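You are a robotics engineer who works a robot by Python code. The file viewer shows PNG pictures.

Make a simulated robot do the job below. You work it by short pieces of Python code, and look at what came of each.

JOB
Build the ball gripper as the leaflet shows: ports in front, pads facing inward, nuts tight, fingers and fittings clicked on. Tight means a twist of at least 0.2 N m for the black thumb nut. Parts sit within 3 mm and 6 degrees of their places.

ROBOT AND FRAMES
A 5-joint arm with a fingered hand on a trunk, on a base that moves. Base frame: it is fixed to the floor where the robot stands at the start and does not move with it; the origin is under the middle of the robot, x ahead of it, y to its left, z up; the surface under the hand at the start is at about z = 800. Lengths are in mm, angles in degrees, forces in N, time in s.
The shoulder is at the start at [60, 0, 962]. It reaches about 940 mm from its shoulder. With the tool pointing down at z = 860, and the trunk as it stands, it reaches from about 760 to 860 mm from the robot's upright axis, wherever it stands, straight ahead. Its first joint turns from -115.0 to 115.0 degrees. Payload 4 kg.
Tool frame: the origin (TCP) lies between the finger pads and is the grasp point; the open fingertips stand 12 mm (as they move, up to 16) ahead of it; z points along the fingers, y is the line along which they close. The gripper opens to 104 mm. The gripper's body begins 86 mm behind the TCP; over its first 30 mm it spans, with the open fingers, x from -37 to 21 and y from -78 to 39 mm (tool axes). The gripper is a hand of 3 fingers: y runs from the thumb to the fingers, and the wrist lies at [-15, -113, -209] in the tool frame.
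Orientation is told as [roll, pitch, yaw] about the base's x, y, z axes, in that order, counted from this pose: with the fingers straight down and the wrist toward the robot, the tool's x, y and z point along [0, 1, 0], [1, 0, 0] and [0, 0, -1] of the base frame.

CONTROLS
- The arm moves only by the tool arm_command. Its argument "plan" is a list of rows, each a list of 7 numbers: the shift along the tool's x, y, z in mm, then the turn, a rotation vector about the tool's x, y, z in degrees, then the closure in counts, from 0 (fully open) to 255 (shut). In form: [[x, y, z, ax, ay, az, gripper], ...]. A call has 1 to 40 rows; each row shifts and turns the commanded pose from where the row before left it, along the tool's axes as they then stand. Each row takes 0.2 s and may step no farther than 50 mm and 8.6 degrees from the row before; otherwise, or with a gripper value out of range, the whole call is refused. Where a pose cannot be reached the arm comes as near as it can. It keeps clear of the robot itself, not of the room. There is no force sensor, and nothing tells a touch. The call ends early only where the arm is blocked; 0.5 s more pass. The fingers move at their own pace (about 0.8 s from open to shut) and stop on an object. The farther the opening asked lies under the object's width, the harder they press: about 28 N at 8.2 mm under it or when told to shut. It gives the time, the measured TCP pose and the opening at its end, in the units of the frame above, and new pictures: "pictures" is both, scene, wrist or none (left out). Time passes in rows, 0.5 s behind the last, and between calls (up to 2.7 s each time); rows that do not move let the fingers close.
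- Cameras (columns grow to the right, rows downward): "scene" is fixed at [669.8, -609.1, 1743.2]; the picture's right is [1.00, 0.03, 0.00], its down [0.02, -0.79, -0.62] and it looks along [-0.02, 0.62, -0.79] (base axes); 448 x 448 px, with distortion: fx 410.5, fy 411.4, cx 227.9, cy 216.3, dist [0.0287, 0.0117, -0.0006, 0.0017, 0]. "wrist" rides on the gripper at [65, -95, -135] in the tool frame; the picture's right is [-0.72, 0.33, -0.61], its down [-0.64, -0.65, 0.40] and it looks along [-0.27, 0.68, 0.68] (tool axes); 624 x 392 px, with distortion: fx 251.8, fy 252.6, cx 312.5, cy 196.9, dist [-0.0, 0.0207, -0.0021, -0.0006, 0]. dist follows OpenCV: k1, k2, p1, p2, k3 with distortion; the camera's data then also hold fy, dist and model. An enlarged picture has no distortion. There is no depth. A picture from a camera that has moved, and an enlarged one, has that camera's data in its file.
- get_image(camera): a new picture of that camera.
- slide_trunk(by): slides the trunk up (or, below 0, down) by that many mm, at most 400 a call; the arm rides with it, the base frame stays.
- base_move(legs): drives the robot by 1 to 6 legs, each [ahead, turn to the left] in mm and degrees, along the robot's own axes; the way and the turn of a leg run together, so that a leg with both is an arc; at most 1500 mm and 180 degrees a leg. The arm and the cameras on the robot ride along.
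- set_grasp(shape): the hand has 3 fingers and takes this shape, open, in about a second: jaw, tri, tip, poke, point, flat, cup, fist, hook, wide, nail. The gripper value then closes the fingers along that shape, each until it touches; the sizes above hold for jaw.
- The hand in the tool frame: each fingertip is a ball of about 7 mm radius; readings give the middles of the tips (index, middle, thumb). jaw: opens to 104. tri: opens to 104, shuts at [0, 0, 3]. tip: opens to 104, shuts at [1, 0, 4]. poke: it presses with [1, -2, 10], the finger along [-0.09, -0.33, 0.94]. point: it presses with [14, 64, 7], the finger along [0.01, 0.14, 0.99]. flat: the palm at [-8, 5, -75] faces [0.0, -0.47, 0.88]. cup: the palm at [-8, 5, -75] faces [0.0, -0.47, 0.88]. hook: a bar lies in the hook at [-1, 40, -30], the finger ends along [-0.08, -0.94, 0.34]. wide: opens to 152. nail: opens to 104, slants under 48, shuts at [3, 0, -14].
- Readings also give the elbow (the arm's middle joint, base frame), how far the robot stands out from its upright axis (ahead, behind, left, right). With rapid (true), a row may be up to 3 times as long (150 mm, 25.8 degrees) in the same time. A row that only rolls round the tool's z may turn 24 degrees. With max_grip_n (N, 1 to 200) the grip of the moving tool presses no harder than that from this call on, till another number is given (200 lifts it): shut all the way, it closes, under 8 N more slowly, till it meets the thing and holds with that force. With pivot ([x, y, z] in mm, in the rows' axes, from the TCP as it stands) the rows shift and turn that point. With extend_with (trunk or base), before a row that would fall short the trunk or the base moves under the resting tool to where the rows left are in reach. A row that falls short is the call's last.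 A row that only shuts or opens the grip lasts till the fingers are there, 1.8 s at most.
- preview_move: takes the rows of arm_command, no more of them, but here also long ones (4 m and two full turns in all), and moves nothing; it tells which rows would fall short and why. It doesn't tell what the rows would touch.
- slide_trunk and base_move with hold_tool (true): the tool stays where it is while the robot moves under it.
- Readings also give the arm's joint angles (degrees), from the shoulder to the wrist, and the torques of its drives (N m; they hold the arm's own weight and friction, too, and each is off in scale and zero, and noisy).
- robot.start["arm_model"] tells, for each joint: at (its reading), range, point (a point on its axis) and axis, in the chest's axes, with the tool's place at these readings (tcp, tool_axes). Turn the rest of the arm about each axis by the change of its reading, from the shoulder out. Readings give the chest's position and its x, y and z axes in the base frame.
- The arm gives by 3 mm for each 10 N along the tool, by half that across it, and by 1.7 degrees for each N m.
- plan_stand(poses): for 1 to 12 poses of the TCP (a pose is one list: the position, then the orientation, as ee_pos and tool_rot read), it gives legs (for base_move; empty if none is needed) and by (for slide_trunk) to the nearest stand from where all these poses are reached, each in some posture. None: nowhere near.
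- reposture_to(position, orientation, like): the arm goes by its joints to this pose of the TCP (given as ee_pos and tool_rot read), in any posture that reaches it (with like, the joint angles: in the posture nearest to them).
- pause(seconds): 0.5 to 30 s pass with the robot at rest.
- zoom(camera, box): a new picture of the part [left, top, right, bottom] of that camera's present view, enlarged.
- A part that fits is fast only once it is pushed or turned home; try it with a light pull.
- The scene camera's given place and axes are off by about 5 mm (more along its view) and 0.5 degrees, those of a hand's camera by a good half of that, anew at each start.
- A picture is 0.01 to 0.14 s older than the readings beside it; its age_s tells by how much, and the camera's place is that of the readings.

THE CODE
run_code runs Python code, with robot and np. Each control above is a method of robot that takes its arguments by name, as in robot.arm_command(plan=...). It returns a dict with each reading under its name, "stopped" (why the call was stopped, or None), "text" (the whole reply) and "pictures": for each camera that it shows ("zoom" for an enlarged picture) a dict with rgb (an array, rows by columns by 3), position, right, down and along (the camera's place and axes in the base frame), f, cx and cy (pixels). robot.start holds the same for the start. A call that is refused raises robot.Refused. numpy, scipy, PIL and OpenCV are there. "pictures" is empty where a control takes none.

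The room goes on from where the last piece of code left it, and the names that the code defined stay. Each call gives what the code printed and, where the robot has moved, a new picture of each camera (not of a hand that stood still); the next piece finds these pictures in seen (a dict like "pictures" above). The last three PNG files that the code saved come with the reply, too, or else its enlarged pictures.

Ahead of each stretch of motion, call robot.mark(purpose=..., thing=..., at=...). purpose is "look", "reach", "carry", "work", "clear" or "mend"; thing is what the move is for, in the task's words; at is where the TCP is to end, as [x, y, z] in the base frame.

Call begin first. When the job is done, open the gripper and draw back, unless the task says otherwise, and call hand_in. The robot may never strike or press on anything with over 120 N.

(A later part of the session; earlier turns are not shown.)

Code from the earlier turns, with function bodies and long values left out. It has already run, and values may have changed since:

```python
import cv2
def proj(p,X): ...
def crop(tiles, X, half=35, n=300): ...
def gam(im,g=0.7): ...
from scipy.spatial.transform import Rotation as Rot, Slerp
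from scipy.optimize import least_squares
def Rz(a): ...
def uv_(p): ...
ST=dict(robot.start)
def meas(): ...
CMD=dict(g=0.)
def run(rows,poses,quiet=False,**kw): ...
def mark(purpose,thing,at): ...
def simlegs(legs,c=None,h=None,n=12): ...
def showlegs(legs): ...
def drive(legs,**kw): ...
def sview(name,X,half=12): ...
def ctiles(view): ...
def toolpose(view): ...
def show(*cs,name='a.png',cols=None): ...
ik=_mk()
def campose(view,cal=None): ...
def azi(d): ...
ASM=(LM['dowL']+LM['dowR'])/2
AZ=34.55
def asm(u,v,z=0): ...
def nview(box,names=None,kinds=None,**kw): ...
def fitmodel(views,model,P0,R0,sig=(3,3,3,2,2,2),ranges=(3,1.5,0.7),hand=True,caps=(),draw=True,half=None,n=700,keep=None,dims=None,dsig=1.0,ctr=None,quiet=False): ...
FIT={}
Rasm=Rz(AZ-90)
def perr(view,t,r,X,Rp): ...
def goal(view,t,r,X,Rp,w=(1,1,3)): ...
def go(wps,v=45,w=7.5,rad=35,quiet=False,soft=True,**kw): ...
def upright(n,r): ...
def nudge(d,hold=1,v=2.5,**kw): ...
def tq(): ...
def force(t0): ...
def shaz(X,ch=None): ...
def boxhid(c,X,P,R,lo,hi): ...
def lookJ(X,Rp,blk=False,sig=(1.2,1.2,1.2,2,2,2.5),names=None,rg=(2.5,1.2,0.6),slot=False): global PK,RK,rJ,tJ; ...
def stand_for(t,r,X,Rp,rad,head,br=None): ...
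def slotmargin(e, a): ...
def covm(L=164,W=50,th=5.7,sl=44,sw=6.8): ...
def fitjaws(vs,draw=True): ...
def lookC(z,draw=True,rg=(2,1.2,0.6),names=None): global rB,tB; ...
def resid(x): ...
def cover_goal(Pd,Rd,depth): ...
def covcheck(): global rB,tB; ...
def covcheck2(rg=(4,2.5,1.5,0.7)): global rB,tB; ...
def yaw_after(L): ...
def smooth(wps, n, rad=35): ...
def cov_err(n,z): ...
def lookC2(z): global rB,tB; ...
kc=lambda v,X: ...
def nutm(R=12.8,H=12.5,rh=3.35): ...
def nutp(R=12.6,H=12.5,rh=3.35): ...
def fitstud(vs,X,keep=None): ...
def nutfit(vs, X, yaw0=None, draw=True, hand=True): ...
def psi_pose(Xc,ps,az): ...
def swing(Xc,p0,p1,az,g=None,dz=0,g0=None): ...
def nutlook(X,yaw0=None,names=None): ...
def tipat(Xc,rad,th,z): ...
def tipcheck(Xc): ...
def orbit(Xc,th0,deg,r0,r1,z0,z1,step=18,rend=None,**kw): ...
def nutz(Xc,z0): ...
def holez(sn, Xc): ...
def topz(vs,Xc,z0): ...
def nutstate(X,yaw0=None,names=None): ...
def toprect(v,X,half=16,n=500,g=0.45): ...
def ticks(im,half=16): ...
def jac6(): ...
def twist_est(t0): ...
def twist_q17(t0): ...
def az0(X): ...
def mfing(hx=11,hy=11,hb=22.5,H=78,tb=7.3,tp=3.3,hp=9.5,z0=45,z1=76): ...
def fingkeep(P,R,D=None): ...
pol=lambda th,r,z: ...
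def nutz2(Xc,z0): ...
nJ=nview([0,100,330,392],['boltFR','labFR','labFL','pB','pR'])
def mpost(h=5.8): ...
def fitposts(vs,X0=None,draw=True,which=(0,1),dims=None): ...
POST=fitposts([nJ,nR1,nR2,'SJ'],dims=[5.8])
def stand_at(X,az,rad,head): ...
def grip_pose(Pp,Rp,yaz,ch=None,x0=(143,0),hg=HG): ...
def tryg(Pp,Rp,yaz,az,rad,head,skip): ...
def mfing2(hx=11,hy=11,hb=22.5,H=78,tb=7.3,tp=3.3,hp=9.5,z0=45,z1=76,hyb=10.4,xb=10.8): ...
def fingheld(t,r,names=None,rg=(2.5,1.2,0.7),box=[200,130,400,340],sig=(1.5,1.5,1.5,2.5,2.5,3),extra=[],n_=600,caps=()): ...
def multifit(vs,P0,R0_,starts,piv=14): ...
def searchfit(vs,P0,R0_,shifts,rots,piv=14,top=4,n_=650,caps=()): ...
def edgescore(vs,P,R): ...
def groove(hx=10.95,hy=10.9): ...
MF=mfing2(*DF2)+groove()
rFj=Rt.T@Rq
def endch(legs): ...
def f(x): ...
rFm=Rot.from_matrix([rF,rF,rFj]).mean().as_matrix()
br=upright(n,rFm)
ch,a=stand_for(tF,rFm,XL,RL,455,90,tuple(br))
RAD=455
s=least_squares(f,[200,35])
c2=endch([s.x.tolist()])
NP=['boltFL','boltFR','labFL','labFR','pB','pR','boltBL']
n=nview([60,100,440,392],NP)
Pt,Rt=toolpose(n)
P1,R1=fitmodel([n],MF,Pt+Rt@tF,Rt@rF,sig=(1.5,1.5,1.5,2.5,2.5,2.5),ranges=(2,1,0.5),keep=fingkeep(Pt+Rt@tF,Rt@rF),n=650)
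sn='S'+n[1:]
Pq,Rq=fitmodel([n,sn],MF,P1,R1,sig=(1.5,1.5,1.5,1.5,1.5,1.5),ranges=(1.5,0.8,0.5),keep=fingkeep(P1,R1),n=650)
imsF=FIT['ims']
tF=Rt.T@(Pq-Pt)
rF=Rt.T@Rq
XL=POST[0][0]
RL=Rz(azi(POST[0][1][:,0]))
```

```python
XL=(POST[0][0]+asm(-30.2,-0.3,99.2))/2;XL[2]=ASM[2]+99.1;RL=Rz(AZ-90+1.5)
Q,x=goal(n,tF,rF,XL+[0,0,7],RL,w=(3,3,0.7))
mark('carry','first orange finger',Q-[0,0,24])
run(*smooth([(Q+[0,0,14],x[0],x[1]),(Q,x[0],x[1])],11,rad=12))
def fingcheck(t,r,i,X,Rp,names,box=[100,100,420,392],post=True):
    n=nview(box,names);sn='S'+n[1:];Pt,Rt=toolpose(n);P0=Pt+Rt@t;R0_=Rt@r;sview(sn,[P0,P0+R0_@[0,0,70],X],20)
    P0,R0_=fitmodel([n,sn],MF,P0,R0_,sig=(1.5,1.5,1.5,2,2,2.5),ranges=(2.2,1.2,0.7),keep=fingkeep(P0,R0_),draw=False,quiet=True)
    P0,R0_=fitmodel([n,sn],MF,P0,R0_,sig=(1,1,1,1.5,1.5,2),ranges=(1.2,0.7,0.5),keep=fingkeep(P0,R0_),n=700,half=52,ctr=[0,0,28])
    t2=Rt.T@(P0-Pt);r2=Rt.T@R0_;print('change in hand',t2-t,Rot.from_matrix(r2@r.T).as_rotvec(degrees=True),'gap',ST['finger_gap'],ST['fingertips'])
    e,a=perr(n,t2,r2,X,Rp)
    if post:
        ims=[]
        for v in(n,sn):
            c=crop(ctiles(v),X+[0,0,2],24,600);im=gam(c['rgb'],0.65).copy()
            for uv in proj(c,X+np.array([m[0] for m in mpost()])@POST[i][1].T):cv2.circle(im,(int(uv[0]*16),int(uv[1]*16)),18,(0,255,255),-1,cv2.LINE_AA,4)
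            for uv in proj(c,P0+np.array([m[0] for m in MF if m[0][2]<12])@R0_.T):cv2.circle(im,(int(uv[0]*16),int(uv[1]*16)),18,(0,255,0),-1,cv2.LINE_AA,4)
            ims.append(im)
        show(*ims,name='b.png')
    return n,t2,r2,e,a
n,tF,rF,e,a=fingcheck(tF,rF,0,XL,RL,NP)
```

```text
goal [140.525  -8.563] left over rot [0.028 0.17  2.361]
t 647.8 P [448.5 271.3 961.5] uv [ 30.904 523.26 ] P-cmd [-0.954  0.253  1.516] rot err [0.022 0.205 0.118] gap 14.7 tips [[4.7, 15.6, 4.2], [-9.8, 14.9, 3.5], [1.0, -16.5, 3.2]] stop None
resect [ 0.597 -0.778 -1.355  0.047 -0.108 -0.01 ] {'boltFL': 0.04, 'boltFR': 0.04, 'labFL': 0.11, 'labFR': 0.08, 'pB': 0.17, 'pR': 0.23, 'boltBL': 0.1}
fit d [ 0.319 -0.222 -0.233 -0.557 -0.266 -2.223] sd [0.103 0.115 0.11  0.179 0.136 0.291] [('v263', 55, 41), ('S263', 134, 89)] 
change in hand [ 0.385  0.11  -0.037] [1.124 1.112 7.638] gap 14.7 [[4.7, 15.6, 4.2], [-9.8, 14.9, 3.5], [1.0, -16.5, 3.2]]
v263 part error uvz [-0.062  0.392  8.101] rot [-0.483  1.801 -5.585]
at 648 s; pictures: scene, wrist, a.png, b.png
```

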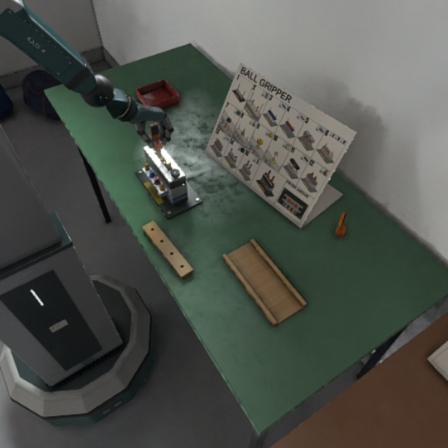

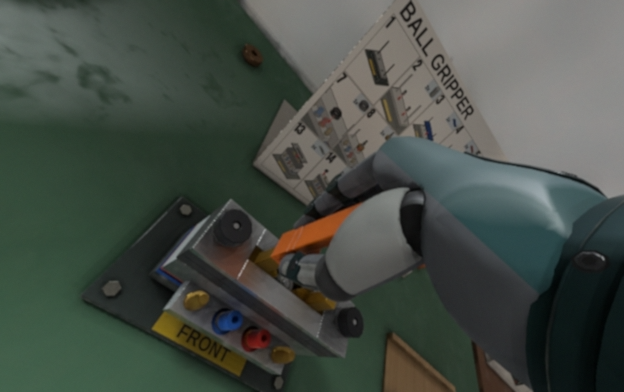

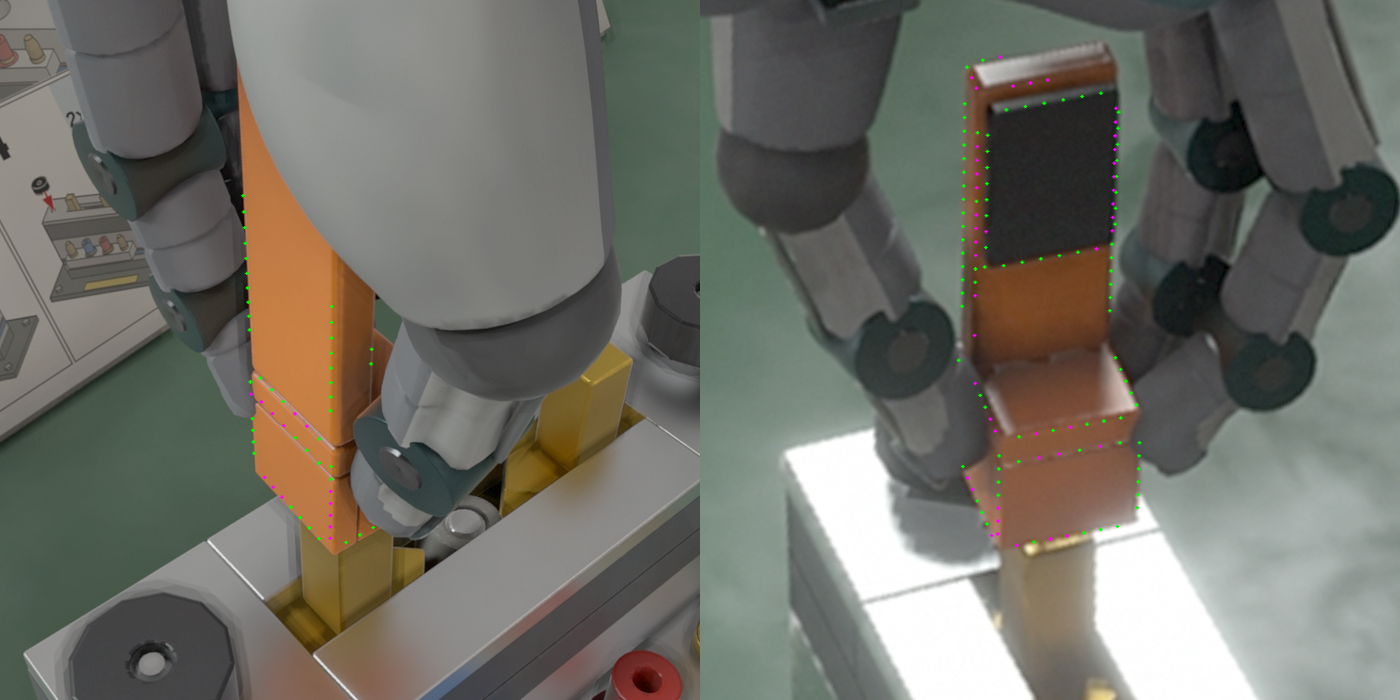

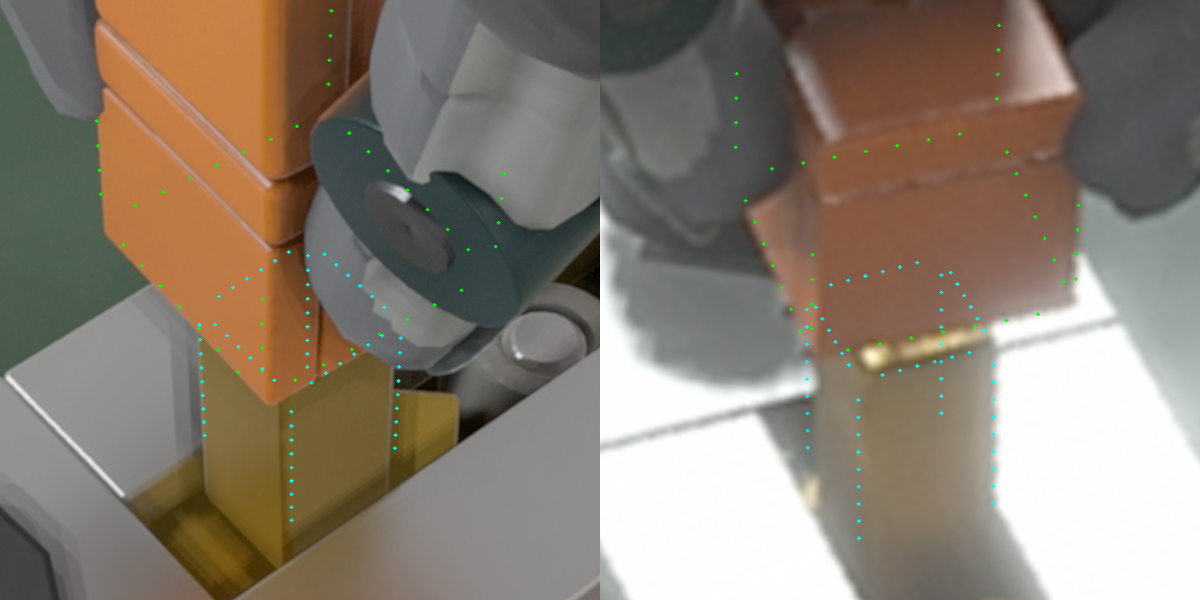

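```python
Pt,Rt=toolpose(n);sn='S'+n[1:]
Pq,Rq=searchfit([n,sn],Pt+Rt@tF,Rt@rF,[(0,0,0),(0,0,-1.5),(0,-0.8,-1),(0.8,0,-1)],[(0,0,0),(0,0,3),(0,0,-3),(0,1.5,3)],n_=700)
imsF=FIT['ims']
tF=Rt.T@(Pq-Pt);rF=Rt.T@Rq;perr(n,tF,rF,XL,RL)
def postkeep(Pf,Rf,Pp,Rp):
    def k(v,Xm):
        c=campose(v)[0];return ~boxhid(c,Pp+Xm@Rp.T,Pf,Rf,(-11.6,-11.6,-0.6),(11.6,11.6,30))
    return k
Pp,Rp=fitmodel([n,sn],mpost(5.75),XL,POST[0][1],sig=(1.2,1.2,0.1,.2,.2,3),ranges=(1.5,0.8,0.5),n=500,half=20,keep=postkeep(Pq,Rq,XL,POST[0][1]),hand=False);print(Rasm.T@(Pp-ASM),azi(Rasm.T@Rp[:,0]))
show(*FIT['ims'],name='b.png');show(*imsF)
```

```text
564.408 (0.8, 0, -1) (0, 0, 3) [ 0.121  0.019 -0.33 ] [-0.02  -0.158  0.316]
563.136 (0, 0, -1.5) (0, 1.5, 3) [-0.071 -0.056 -0.36 ] [-0.149  0.368  1.455]
563.046 (0, -0.8, -1) (0, 1.5, 3) [ 0.082  0.016 -0.344] [ 0.013 -0.09   0.261]
562.929 (0.8, 0, -1) (0, 1.5, 3) [-0.082 -0.068 -0.338] [-0.149  0.401  1.478]
fit d [-0.019  0.046 -0.008  0.038  0.014 -0.137] sd [0.106 0.106 0.11  0.183 0.142 0.305] [('v263', 56, 42), ('S263', 134, 83)] 
v263 part error uvz [0.001 0.41  7.76 ] rot [-0.491  1.685 -5.405]
fit d [ 0.348  0.322 -0.021  0.012  0.033 -3.437] sd [0.1   0.088 0.093 0.194 0.195 0.764] [('v263', 24, 24), ('S263', 28, 25)] 
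[-30.412   0.459  99.079] -2.835332129418558
at 648 s; pictures: b.png, a.png
```

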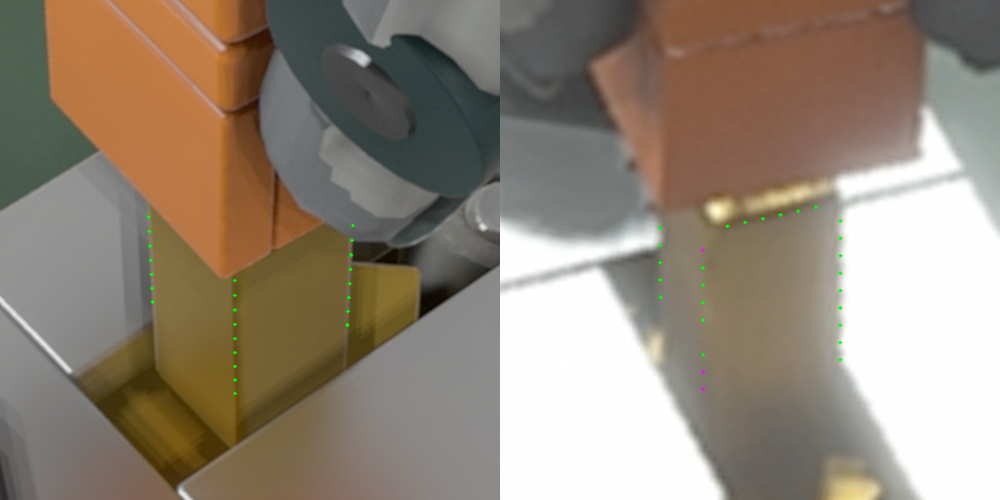

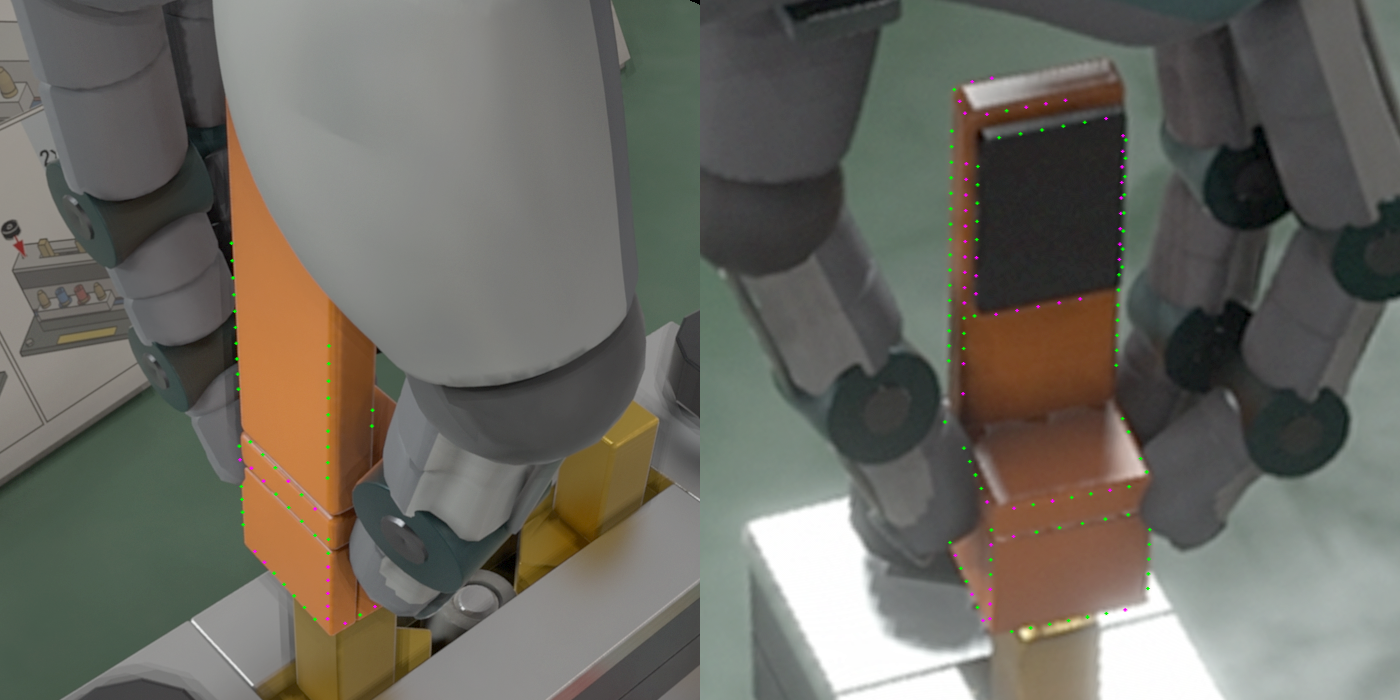

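```python
def gridim(im,half=16,step=4):
    n_=im.shape[0];im=im.copy()
    for k in np.arange(-half,half+0.1,step):
        p=int(round(n_/2+k*n_/2/half));im[:,max(0,min(n_-1,p))][::4]=(0,255,255);im[max(0,min(n_-1,p))][::4]=(0,255,255)
    return im
show(gridim(toprect('v262',XL,10),10,2),gridim(toprect(nJ,XL,10),10,2),gridim(toprect('v262',POST[1][0],10),10,2),gridim(toprect(sn,Pq+Rq@[0,0,22.1],16),16,4),gridim(toprect(n,Pq,16),16,4),gridim(toprect(sn,Pq,16),16,4),cols=3)
```

```text
at 648 s; pictures: a.png
```

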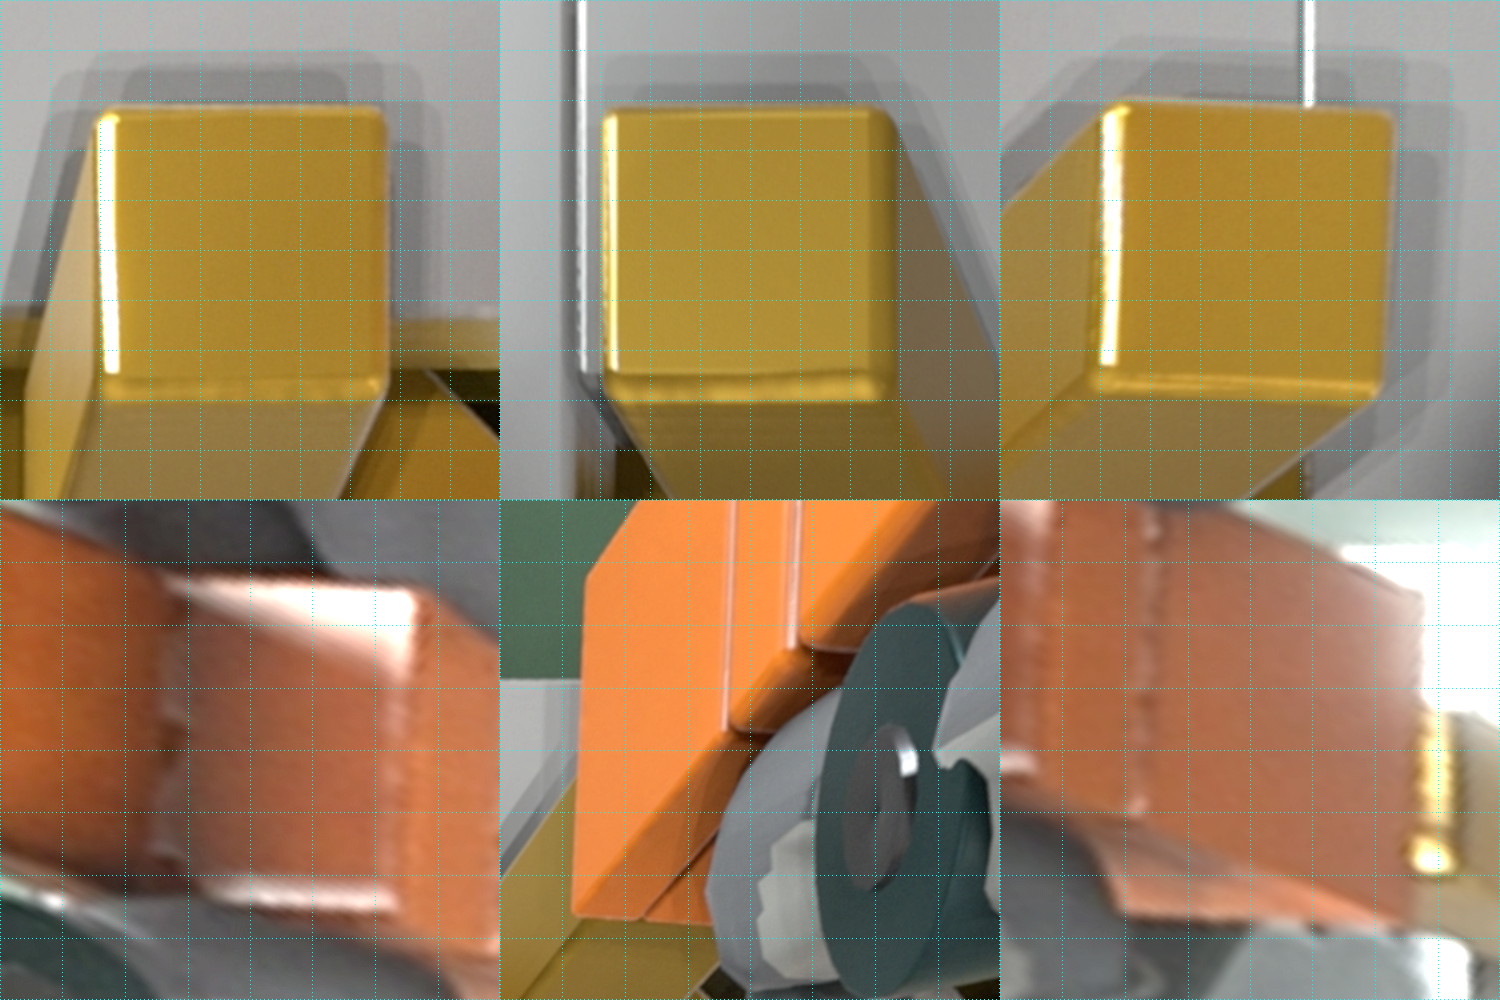

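```python
XL=asm(-30.4,0.35,99.1);RL=Rz(AZ-90+0.5);POST[0]=(XL,RL)
Q,x=goal(n,tF,rF,XL+[0,0,2.2],RL,w=(3,3,0.7))
run(*smooth([(Q,x[0],x[1])],4,rad=5))
n,tF,rF,e,a=fingcheck(tF,rF,0,XL,RL,NP);T0=tq();print(T0)
```

```text
goal [139.854 -11.299] left over rot [-0.017 -0.133 -1.873]
t 648.9 P [448.1 271.1 955.8] uv [ 30.842 522.817] P-cmd [-0.74  -0.379  1.42 ] rot err [-0.058  0.183  0.095] gap 14.8 tips [[4.6, 14.0, 4.2], [-11.1, 14.5, 3.5], [-0.5, -15.9, 2.5]] stop None
resect [ 0.176 -0.413 -0.715  0.052 -0.086 -0.039] {'boltFL': 0.04, 'labFL': 0.09, 'labFR': 0.07, 'pB': 0.14, 'pR': 0.17, 'boltBL': 0.13}
fit d [ 0.076 -0.005  0.134  0.013 -0.143 -0.172] sd [0.113 0.119 0.1   0.187 0.152 0.318] [('v264', 54, 37), ('S264', 123, 84)] 
change in hand [-0.493  0.075 -0.701] [-0.078 -0.184  0.177] gap 14.8 [[4.6, 14.0, 4.2], [-11.1, 14.5, 3.5], [-0.5, -15.9, 2.5]]
v264 part error uvz [ 1.564 -0.033  2.53 ] rot [ 0.09  -0.415 -2.145]
[  0.15 -10.5   -5.06  -0.63   0.04]
at 649 s; pictures: scene, wrist, a.png, b.png
```

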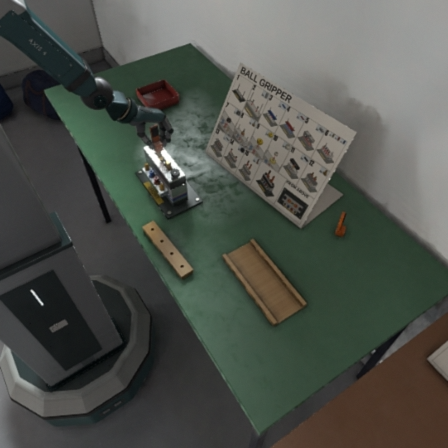

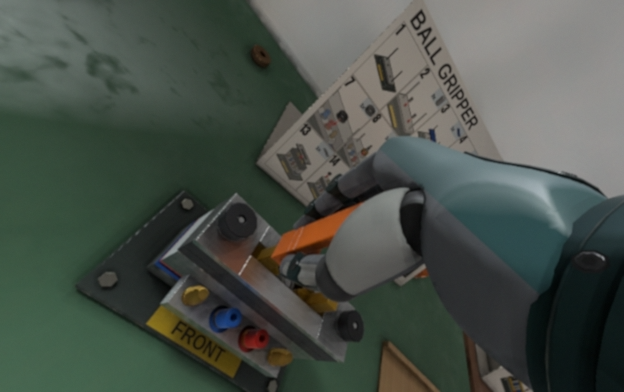

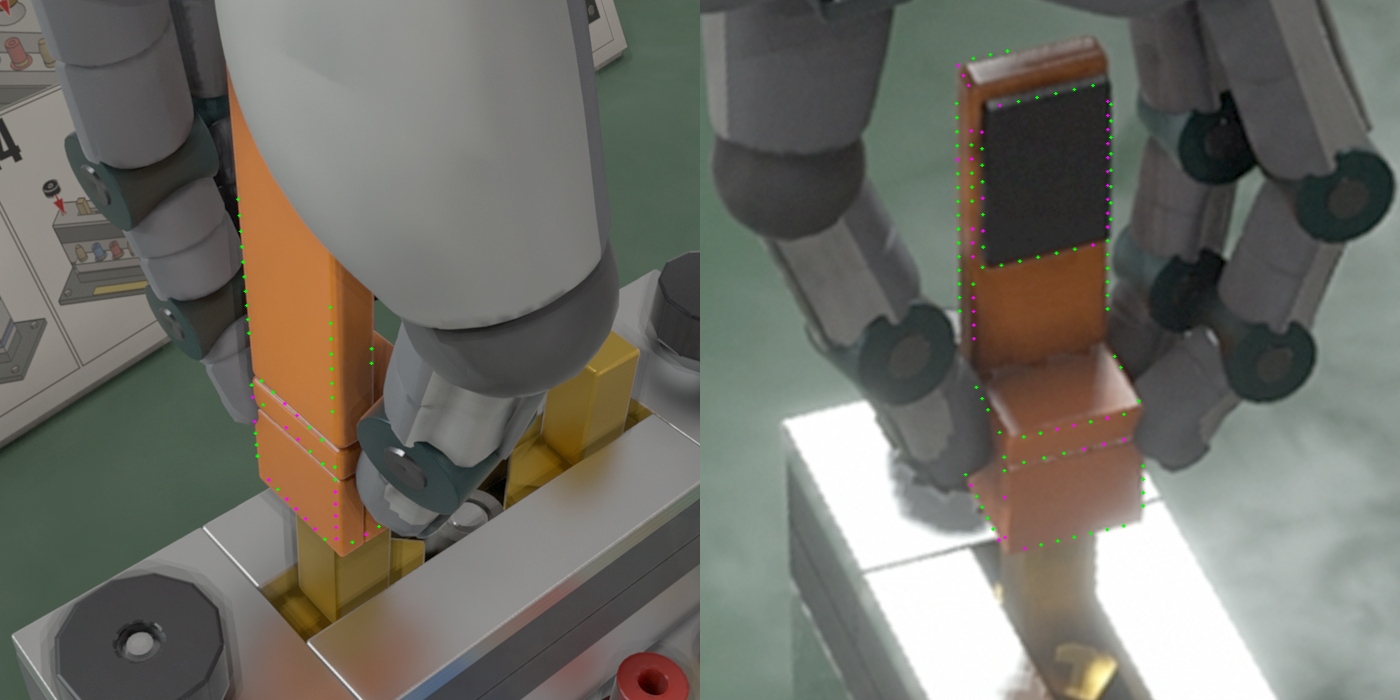

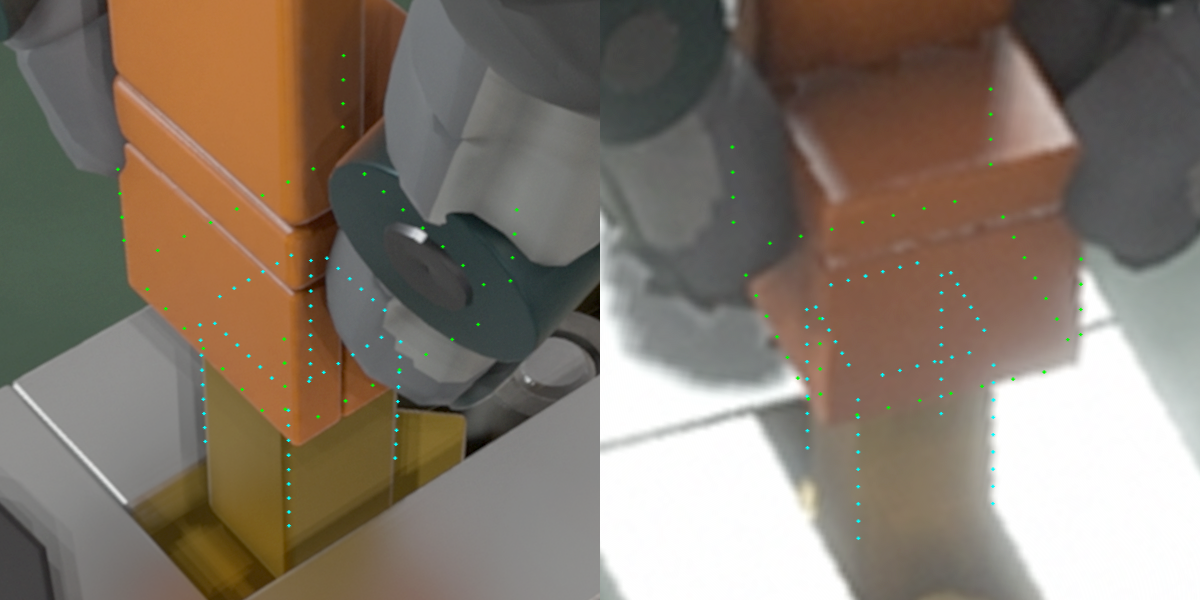

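```python
nudge(Rasm@np.array([-1.55,-0.05,-0.8]))
n,tF,rF,e,a=fingcheck(tF,rF,0,XL,RL,NP);print(force(T0))
```

```text
resect [-0.217 -0.445 -1.403  0.049 -0.076  0.01 ] {'boltFL': 0.02, 'labFL': 0.14, 'labFR': 0.13, 'pB': 0.17, 'pR': 0.19, 'boltBL': 0.07}
fit d [ 0.085 -0.02  -0.102  0.001  0.012  0.42 ] sd [0.113 0.103 0.113 0.173 0.151 0.326] [('v265', 54, 32), ('S265', 117, 71)] 
change in hand [ 0.006 -0.28   0.173] [ 0.325  0.389 -1.945] gap 14.8 [[4.6, 14.0, 4.2], [-11.1, 14.5, 3.5], [-0.5, -15.9, 2.5]]
v265 part error uvz [-0.305 -1.447  1.394] rot [-0.529 -0.087 -0.125]
[-0.086 -0.42   0.194]
at 649 s; pictures: scene, wrist, a.png, b.png
```

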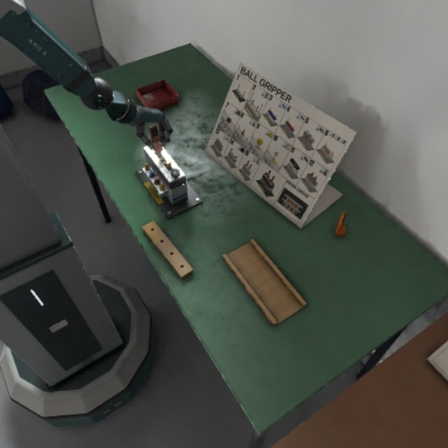

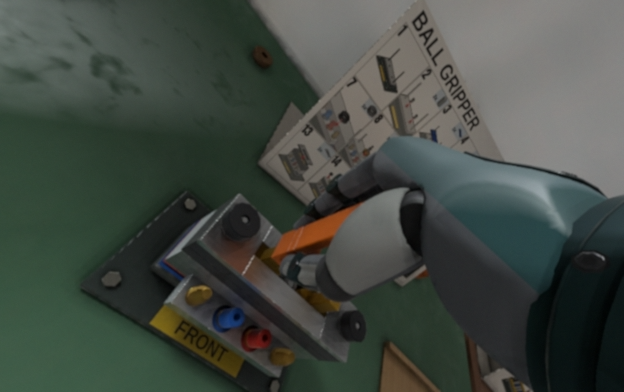

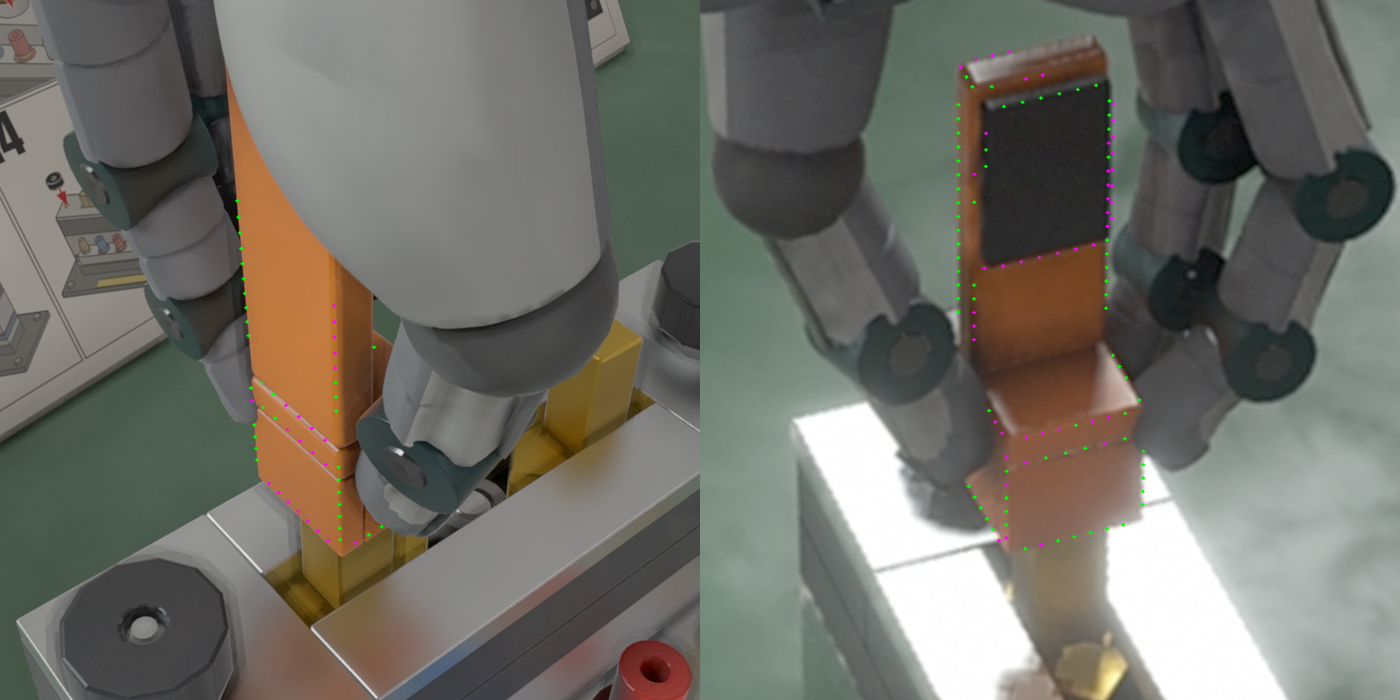

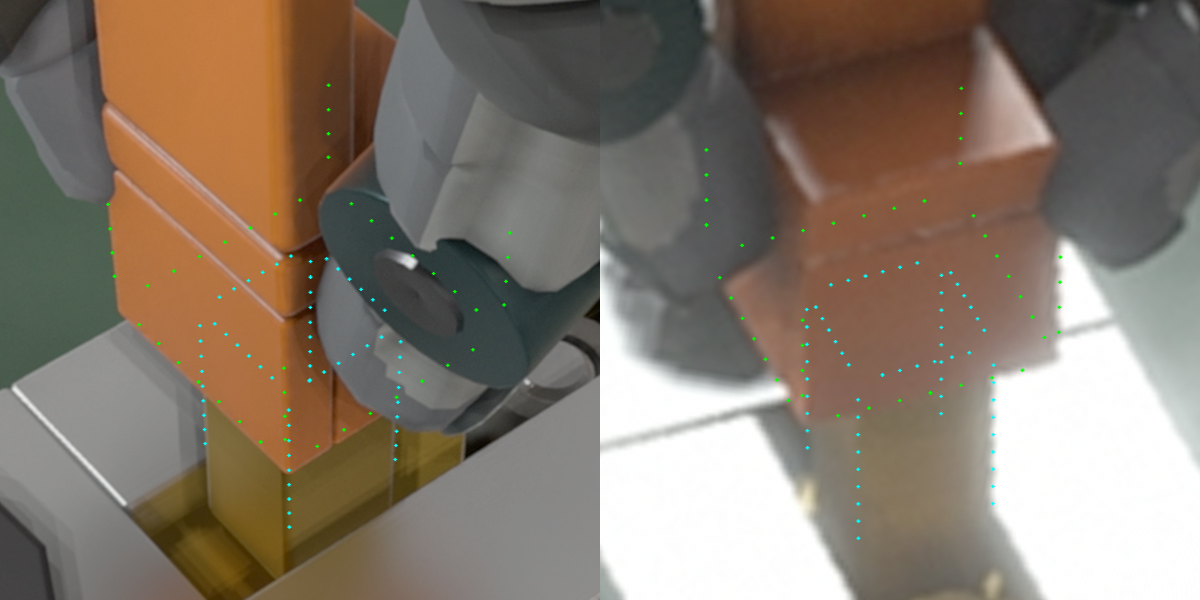

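```python
P_=CMD['P'].copy()
go([(P_+Rasm@[0.15,0.95,-0.3],),(P_+Rasm@[0.15,0.95,-4.5],)],v=1.2,rad=0.2,quiet=True)
print(force(T0))
n,tF,rF,e,a=fingcheck(tF,rF,0,XL,RL,NP);print(force(T0))
```

```text
[-0.866 -0.165 -0.474]
resect [-0.451 -1.035 -1.146  0.038 -0.077 -0.016] {'boltFL': 0.02, 'labFL': 0.11, 'labFR': 0.11, 'pB': 0.25, 'pR': 0.26, 'boltBL': 0.11}
fit d [-0.002  0.049  0.063  0.122 -0.039 -0.291] sd [0.112 0.113 0.102 0.18  0.157 0.313] [('v266', 54, 39), ('S266', 118, 81)] 
change in hand [ 0.378 -0.132 -0.166] [-0.08   0.195  1.45 ] gap 14.8 [[4.6, 14.0, 4.2], [-11.1, 14.5, 3.5], [-0.5, -15.9, 2.5]]
v266 part error uvz [ 0.704  0.232 -2.128] rot [-0.37   0.188 -1.589]
[-0.866 -0.165 -0.474]
at 651 s; pictures: scene, wrist, a.png, b.png
```

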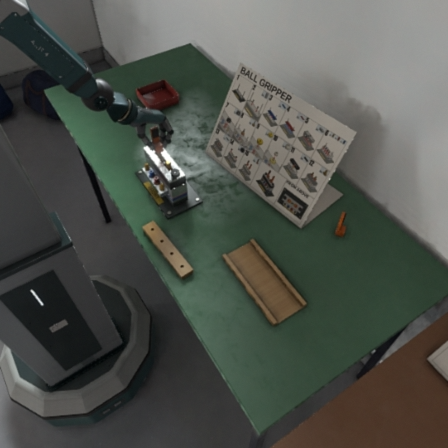

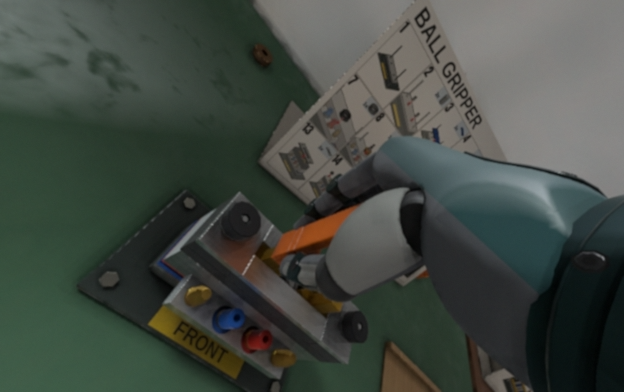

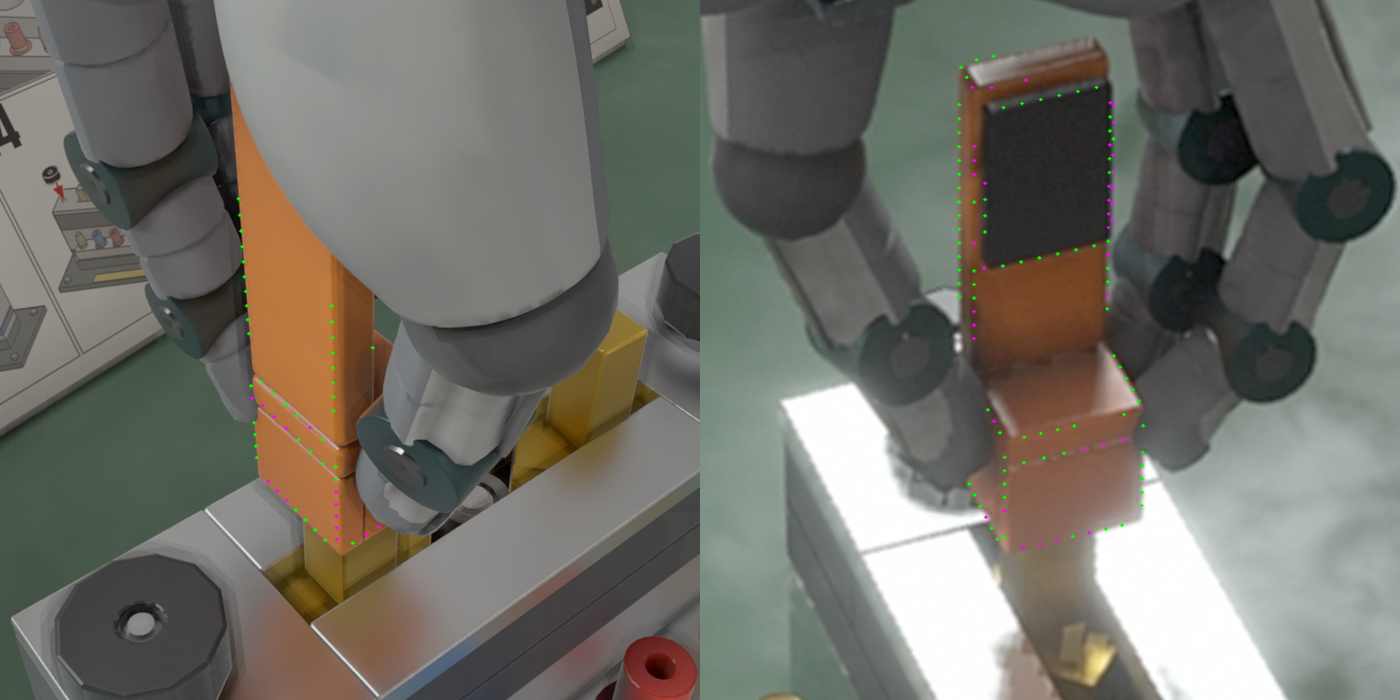

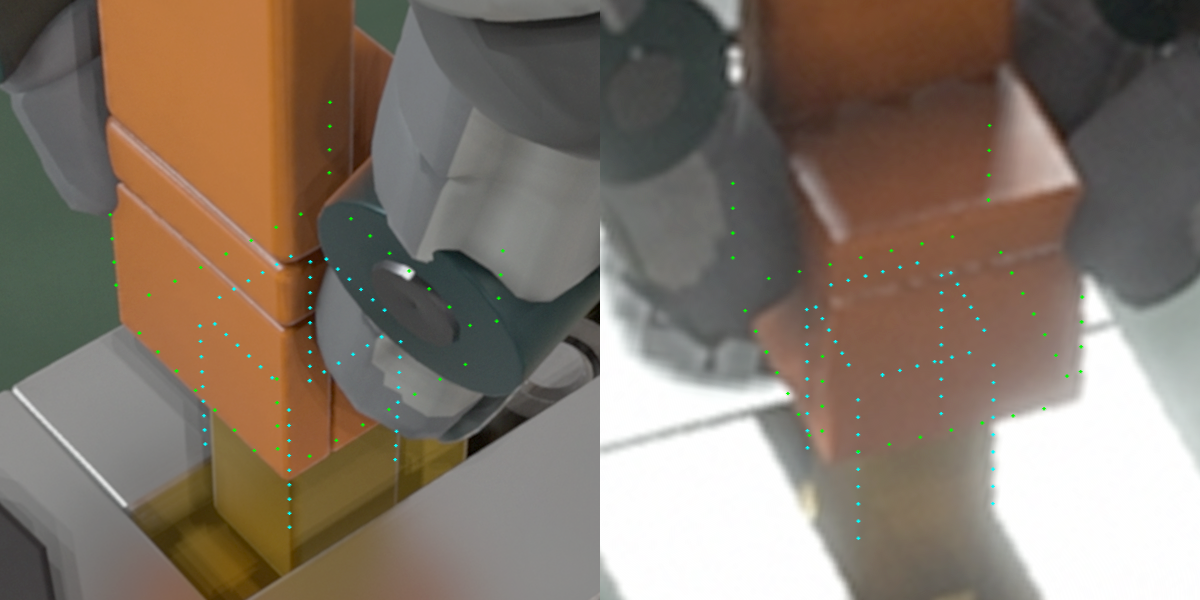

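```python
mark('work','first orange finger',CMD['P']-[0,0,17])
def zread(t,X):
    P,R=meas();return Rasm.T@(P+R@t-X)
z0=zread(tF,XL)-e
go([(CMD['P']+Rasm@[-0.7,-0.2,-10.5],)],v=2.2,quiet=True);print(force(T0),zread(tF,XL)-z0,ST['finger_gap'])
go([(CMD['P']+Rasm@[0,0,-4],)],v=1.4,quiet=True);print(force(T0),zread(tF,XL)-z0,ST['finger_gap'])
n,tF,rF,e,a=fingcheck(tF,rF,0,XL,RL,NP,post=False);print(force(T0))
```

```text
[ 0.01   0.523 -1.38 ] [ -1.242   0.16  -15.137] 14.8
[ 0.861 -1.09   3.212] [ -1.088  -0.675 -18.237] 14.9
resect [ 0.068 -0.665  0.262  0.013 -0.077 -0.03 ] {'boltFL': 0.04, 'labFL': 0.06, 'labFR': 0.13, 'pB': 0.11, 'pR': 0.11, 'boltBL': 0.13}
fit d [ 0.081  0.003 -0.119  0.008 -0.157 -0.076] sd [0.108 0.114 0.108 0.178 0.138 0.298] [('v267', 53, 38), ('S267', 126, 81)] 
change in hand [-0.878  0.326 -0.211] [-0.529 -0.855  0.086] gap 14.9 [[4.6, 14.0, 4.2], [-11.1, 14.5, 3.5], [-0.5, -15.9, 2.5]]
v267 part error uvz [  0.049   0.332 -16.132] rot [ 0.338 -0.547 -1.591]
[ 0.861 -1.09   3.212]
at 653 s; pictures: scene, wrist, a.png
```

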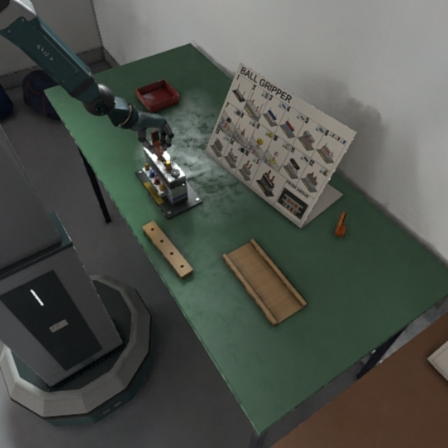

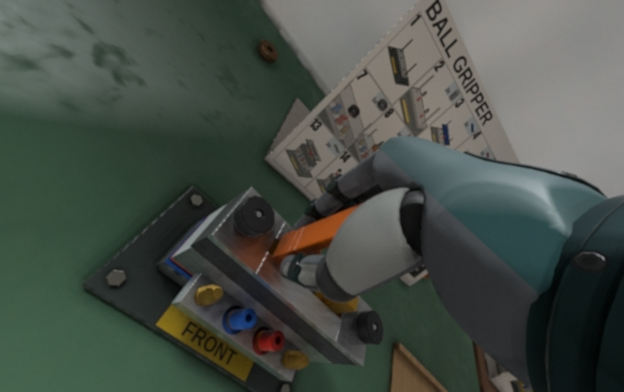

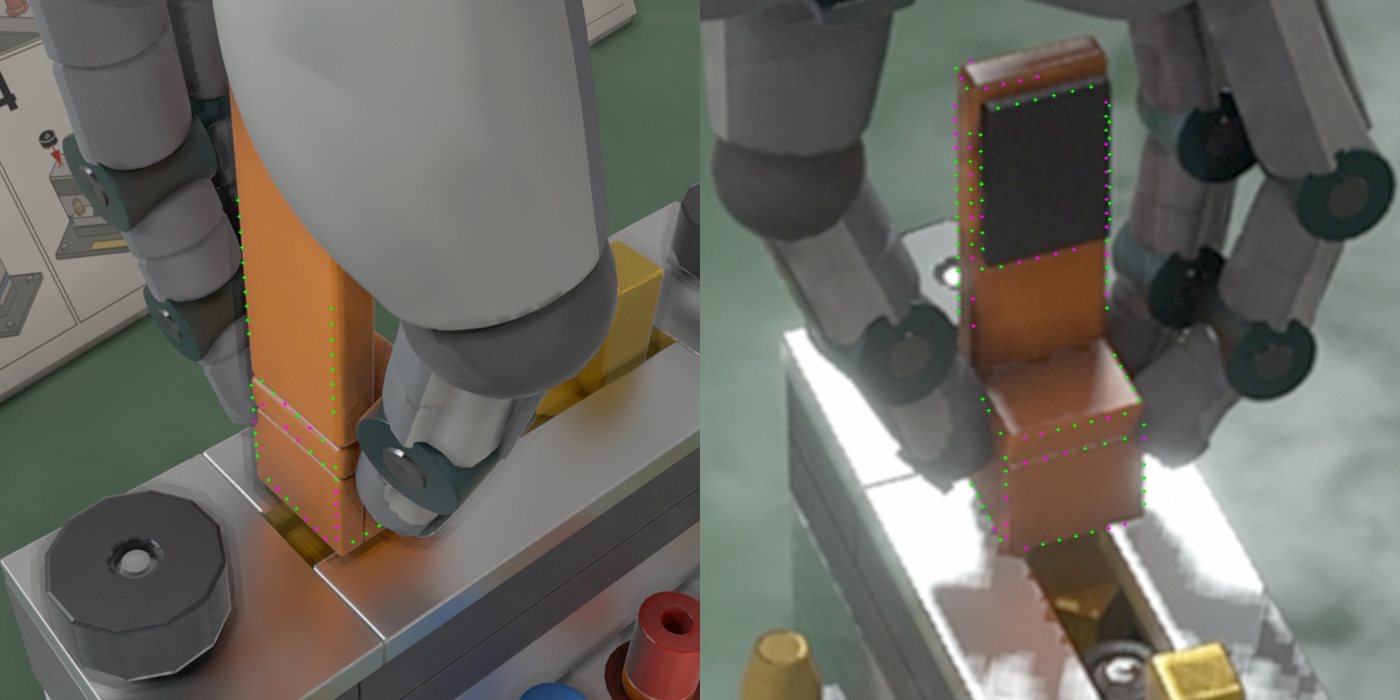

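```python
z0=zread(tF,XL)-e;Pseat=CMD['P'].copy()
for i in range(3):
    nudge(np.array([0,0,-2.2]),hold=0);F=force(T0);print(round(CMD['P'][2]-Pseat[2],1),F,zread(tF,XL)-z0,ST['finger_gap'])
    if F[2]>12:break
n,tF2,rF2,e2,a=fingcheck(tF,rF,0,XL,RL,NP,post=False);print(force(T0))
```

```text
-2.2 [-1.245 -0.259  5.567] [  0.31    0.266 -16.519] 14.9
-4.4 [ 0.447 -1.746  9.874] [ -0.667   0.234 -14.933] 15.4
-6.6 [-3.295 -2.81  15.243] [ -0.356   0.421 -15.323] 15.3
resect [ 0.012 -0.276 -0.622  0.046 -0.077 -0.016] {'boltFL': 0.04, 'labFL': 0.12, 'labFR': 0.08, 'pB': 0.15, 'pR': 0.17, 'boltBL': 0.09}
fit d [ 0.017  0.029 -0.077  0.052 -0.064  0.018] sd [0.11  0.11  0.099 0.188 0.144 0.305] [('v268', 53, 37), ('S268', 132, 81)] 
change in hand [ 0.324 -0.259 -0.278] [ 0.152  0.586 -0.101] gap 15.3 [[4.6, 14.0, 4.2], [-10.1, 15.3, 3.4], [-0.5, -15.9, 2.5]]
v268 part error uvz [ -0.182   0.316 -16.625] rot [ 0.511 -0.251 -1.214]
[-3.295 -2.81  15.243]
at 655 s; pictures: scene, wrist, a.png
```

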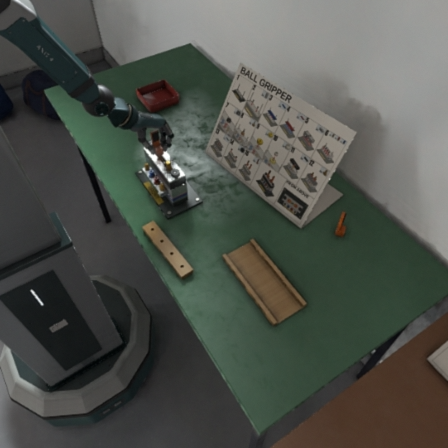

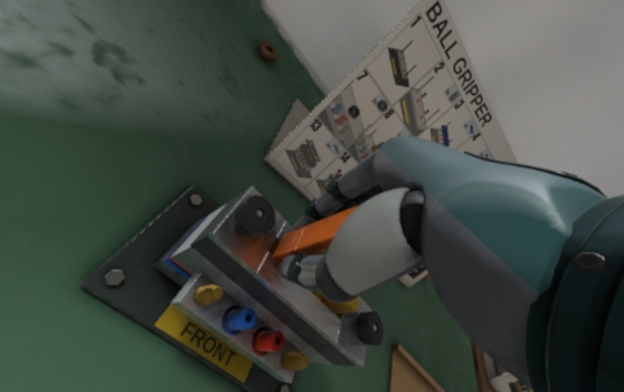

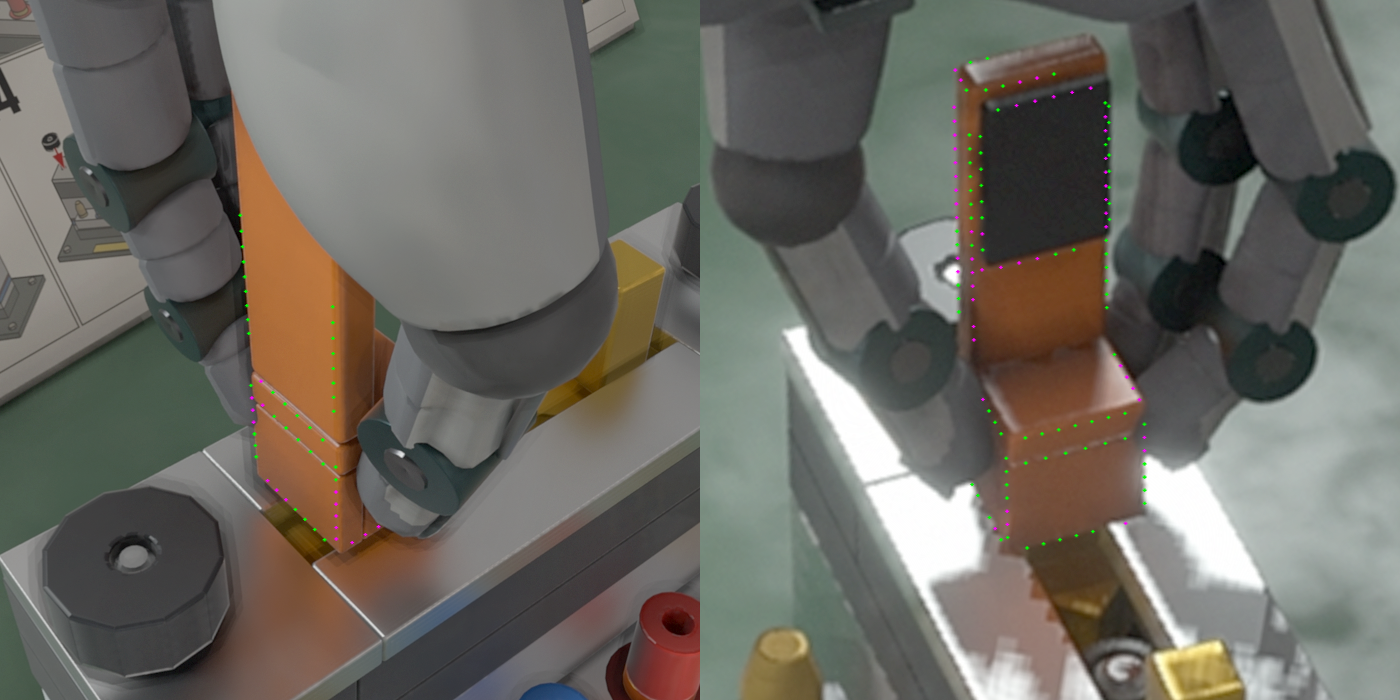

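```python
go([(Pseat+[0,0,5.0],)],v=3,soft=False,quiet=True);F=force(T0);print(F,zread(tF,XL)-z0)
n,tF2,rF2,e2,a=fingcheck(tF,rF,0,XL,RL,NP,post=False)
```

```text
[-0.751 -0.406 -3.383] [  0.06    0.236 -13.919]
resect [ 0.512 -0.502 -0.674  0.034 -0.097 -0.011] {'boltFL': 0.03, 'labFL': 0.11, 'labFR': 0.11, 'pB': 0.18, 'pR': 0.2, 'boltBL': 0.09}
fit d [ 0.038  0.042 -0.268  0.028 -0.193  0.078] sd [0.102 0.1   0.101 0.167 0.13  0.295] [('v269', 54, 39), ('S269', 129, 87)] 
change in hand [ 0.315 -0.222  0.998] [-0.345  0.457 -0.455] gap 15.2 [[4.6, 14.0, 4.2], [-11.3, 15.3, 4.2], [-0.5, -15.9, 2.5]]
v269 part error uvz [  0.344   0.151 -15.916] rot [ 0.603 -0.337 -0.805]
at 656 s; pictures: scene, wrist, a.png
```

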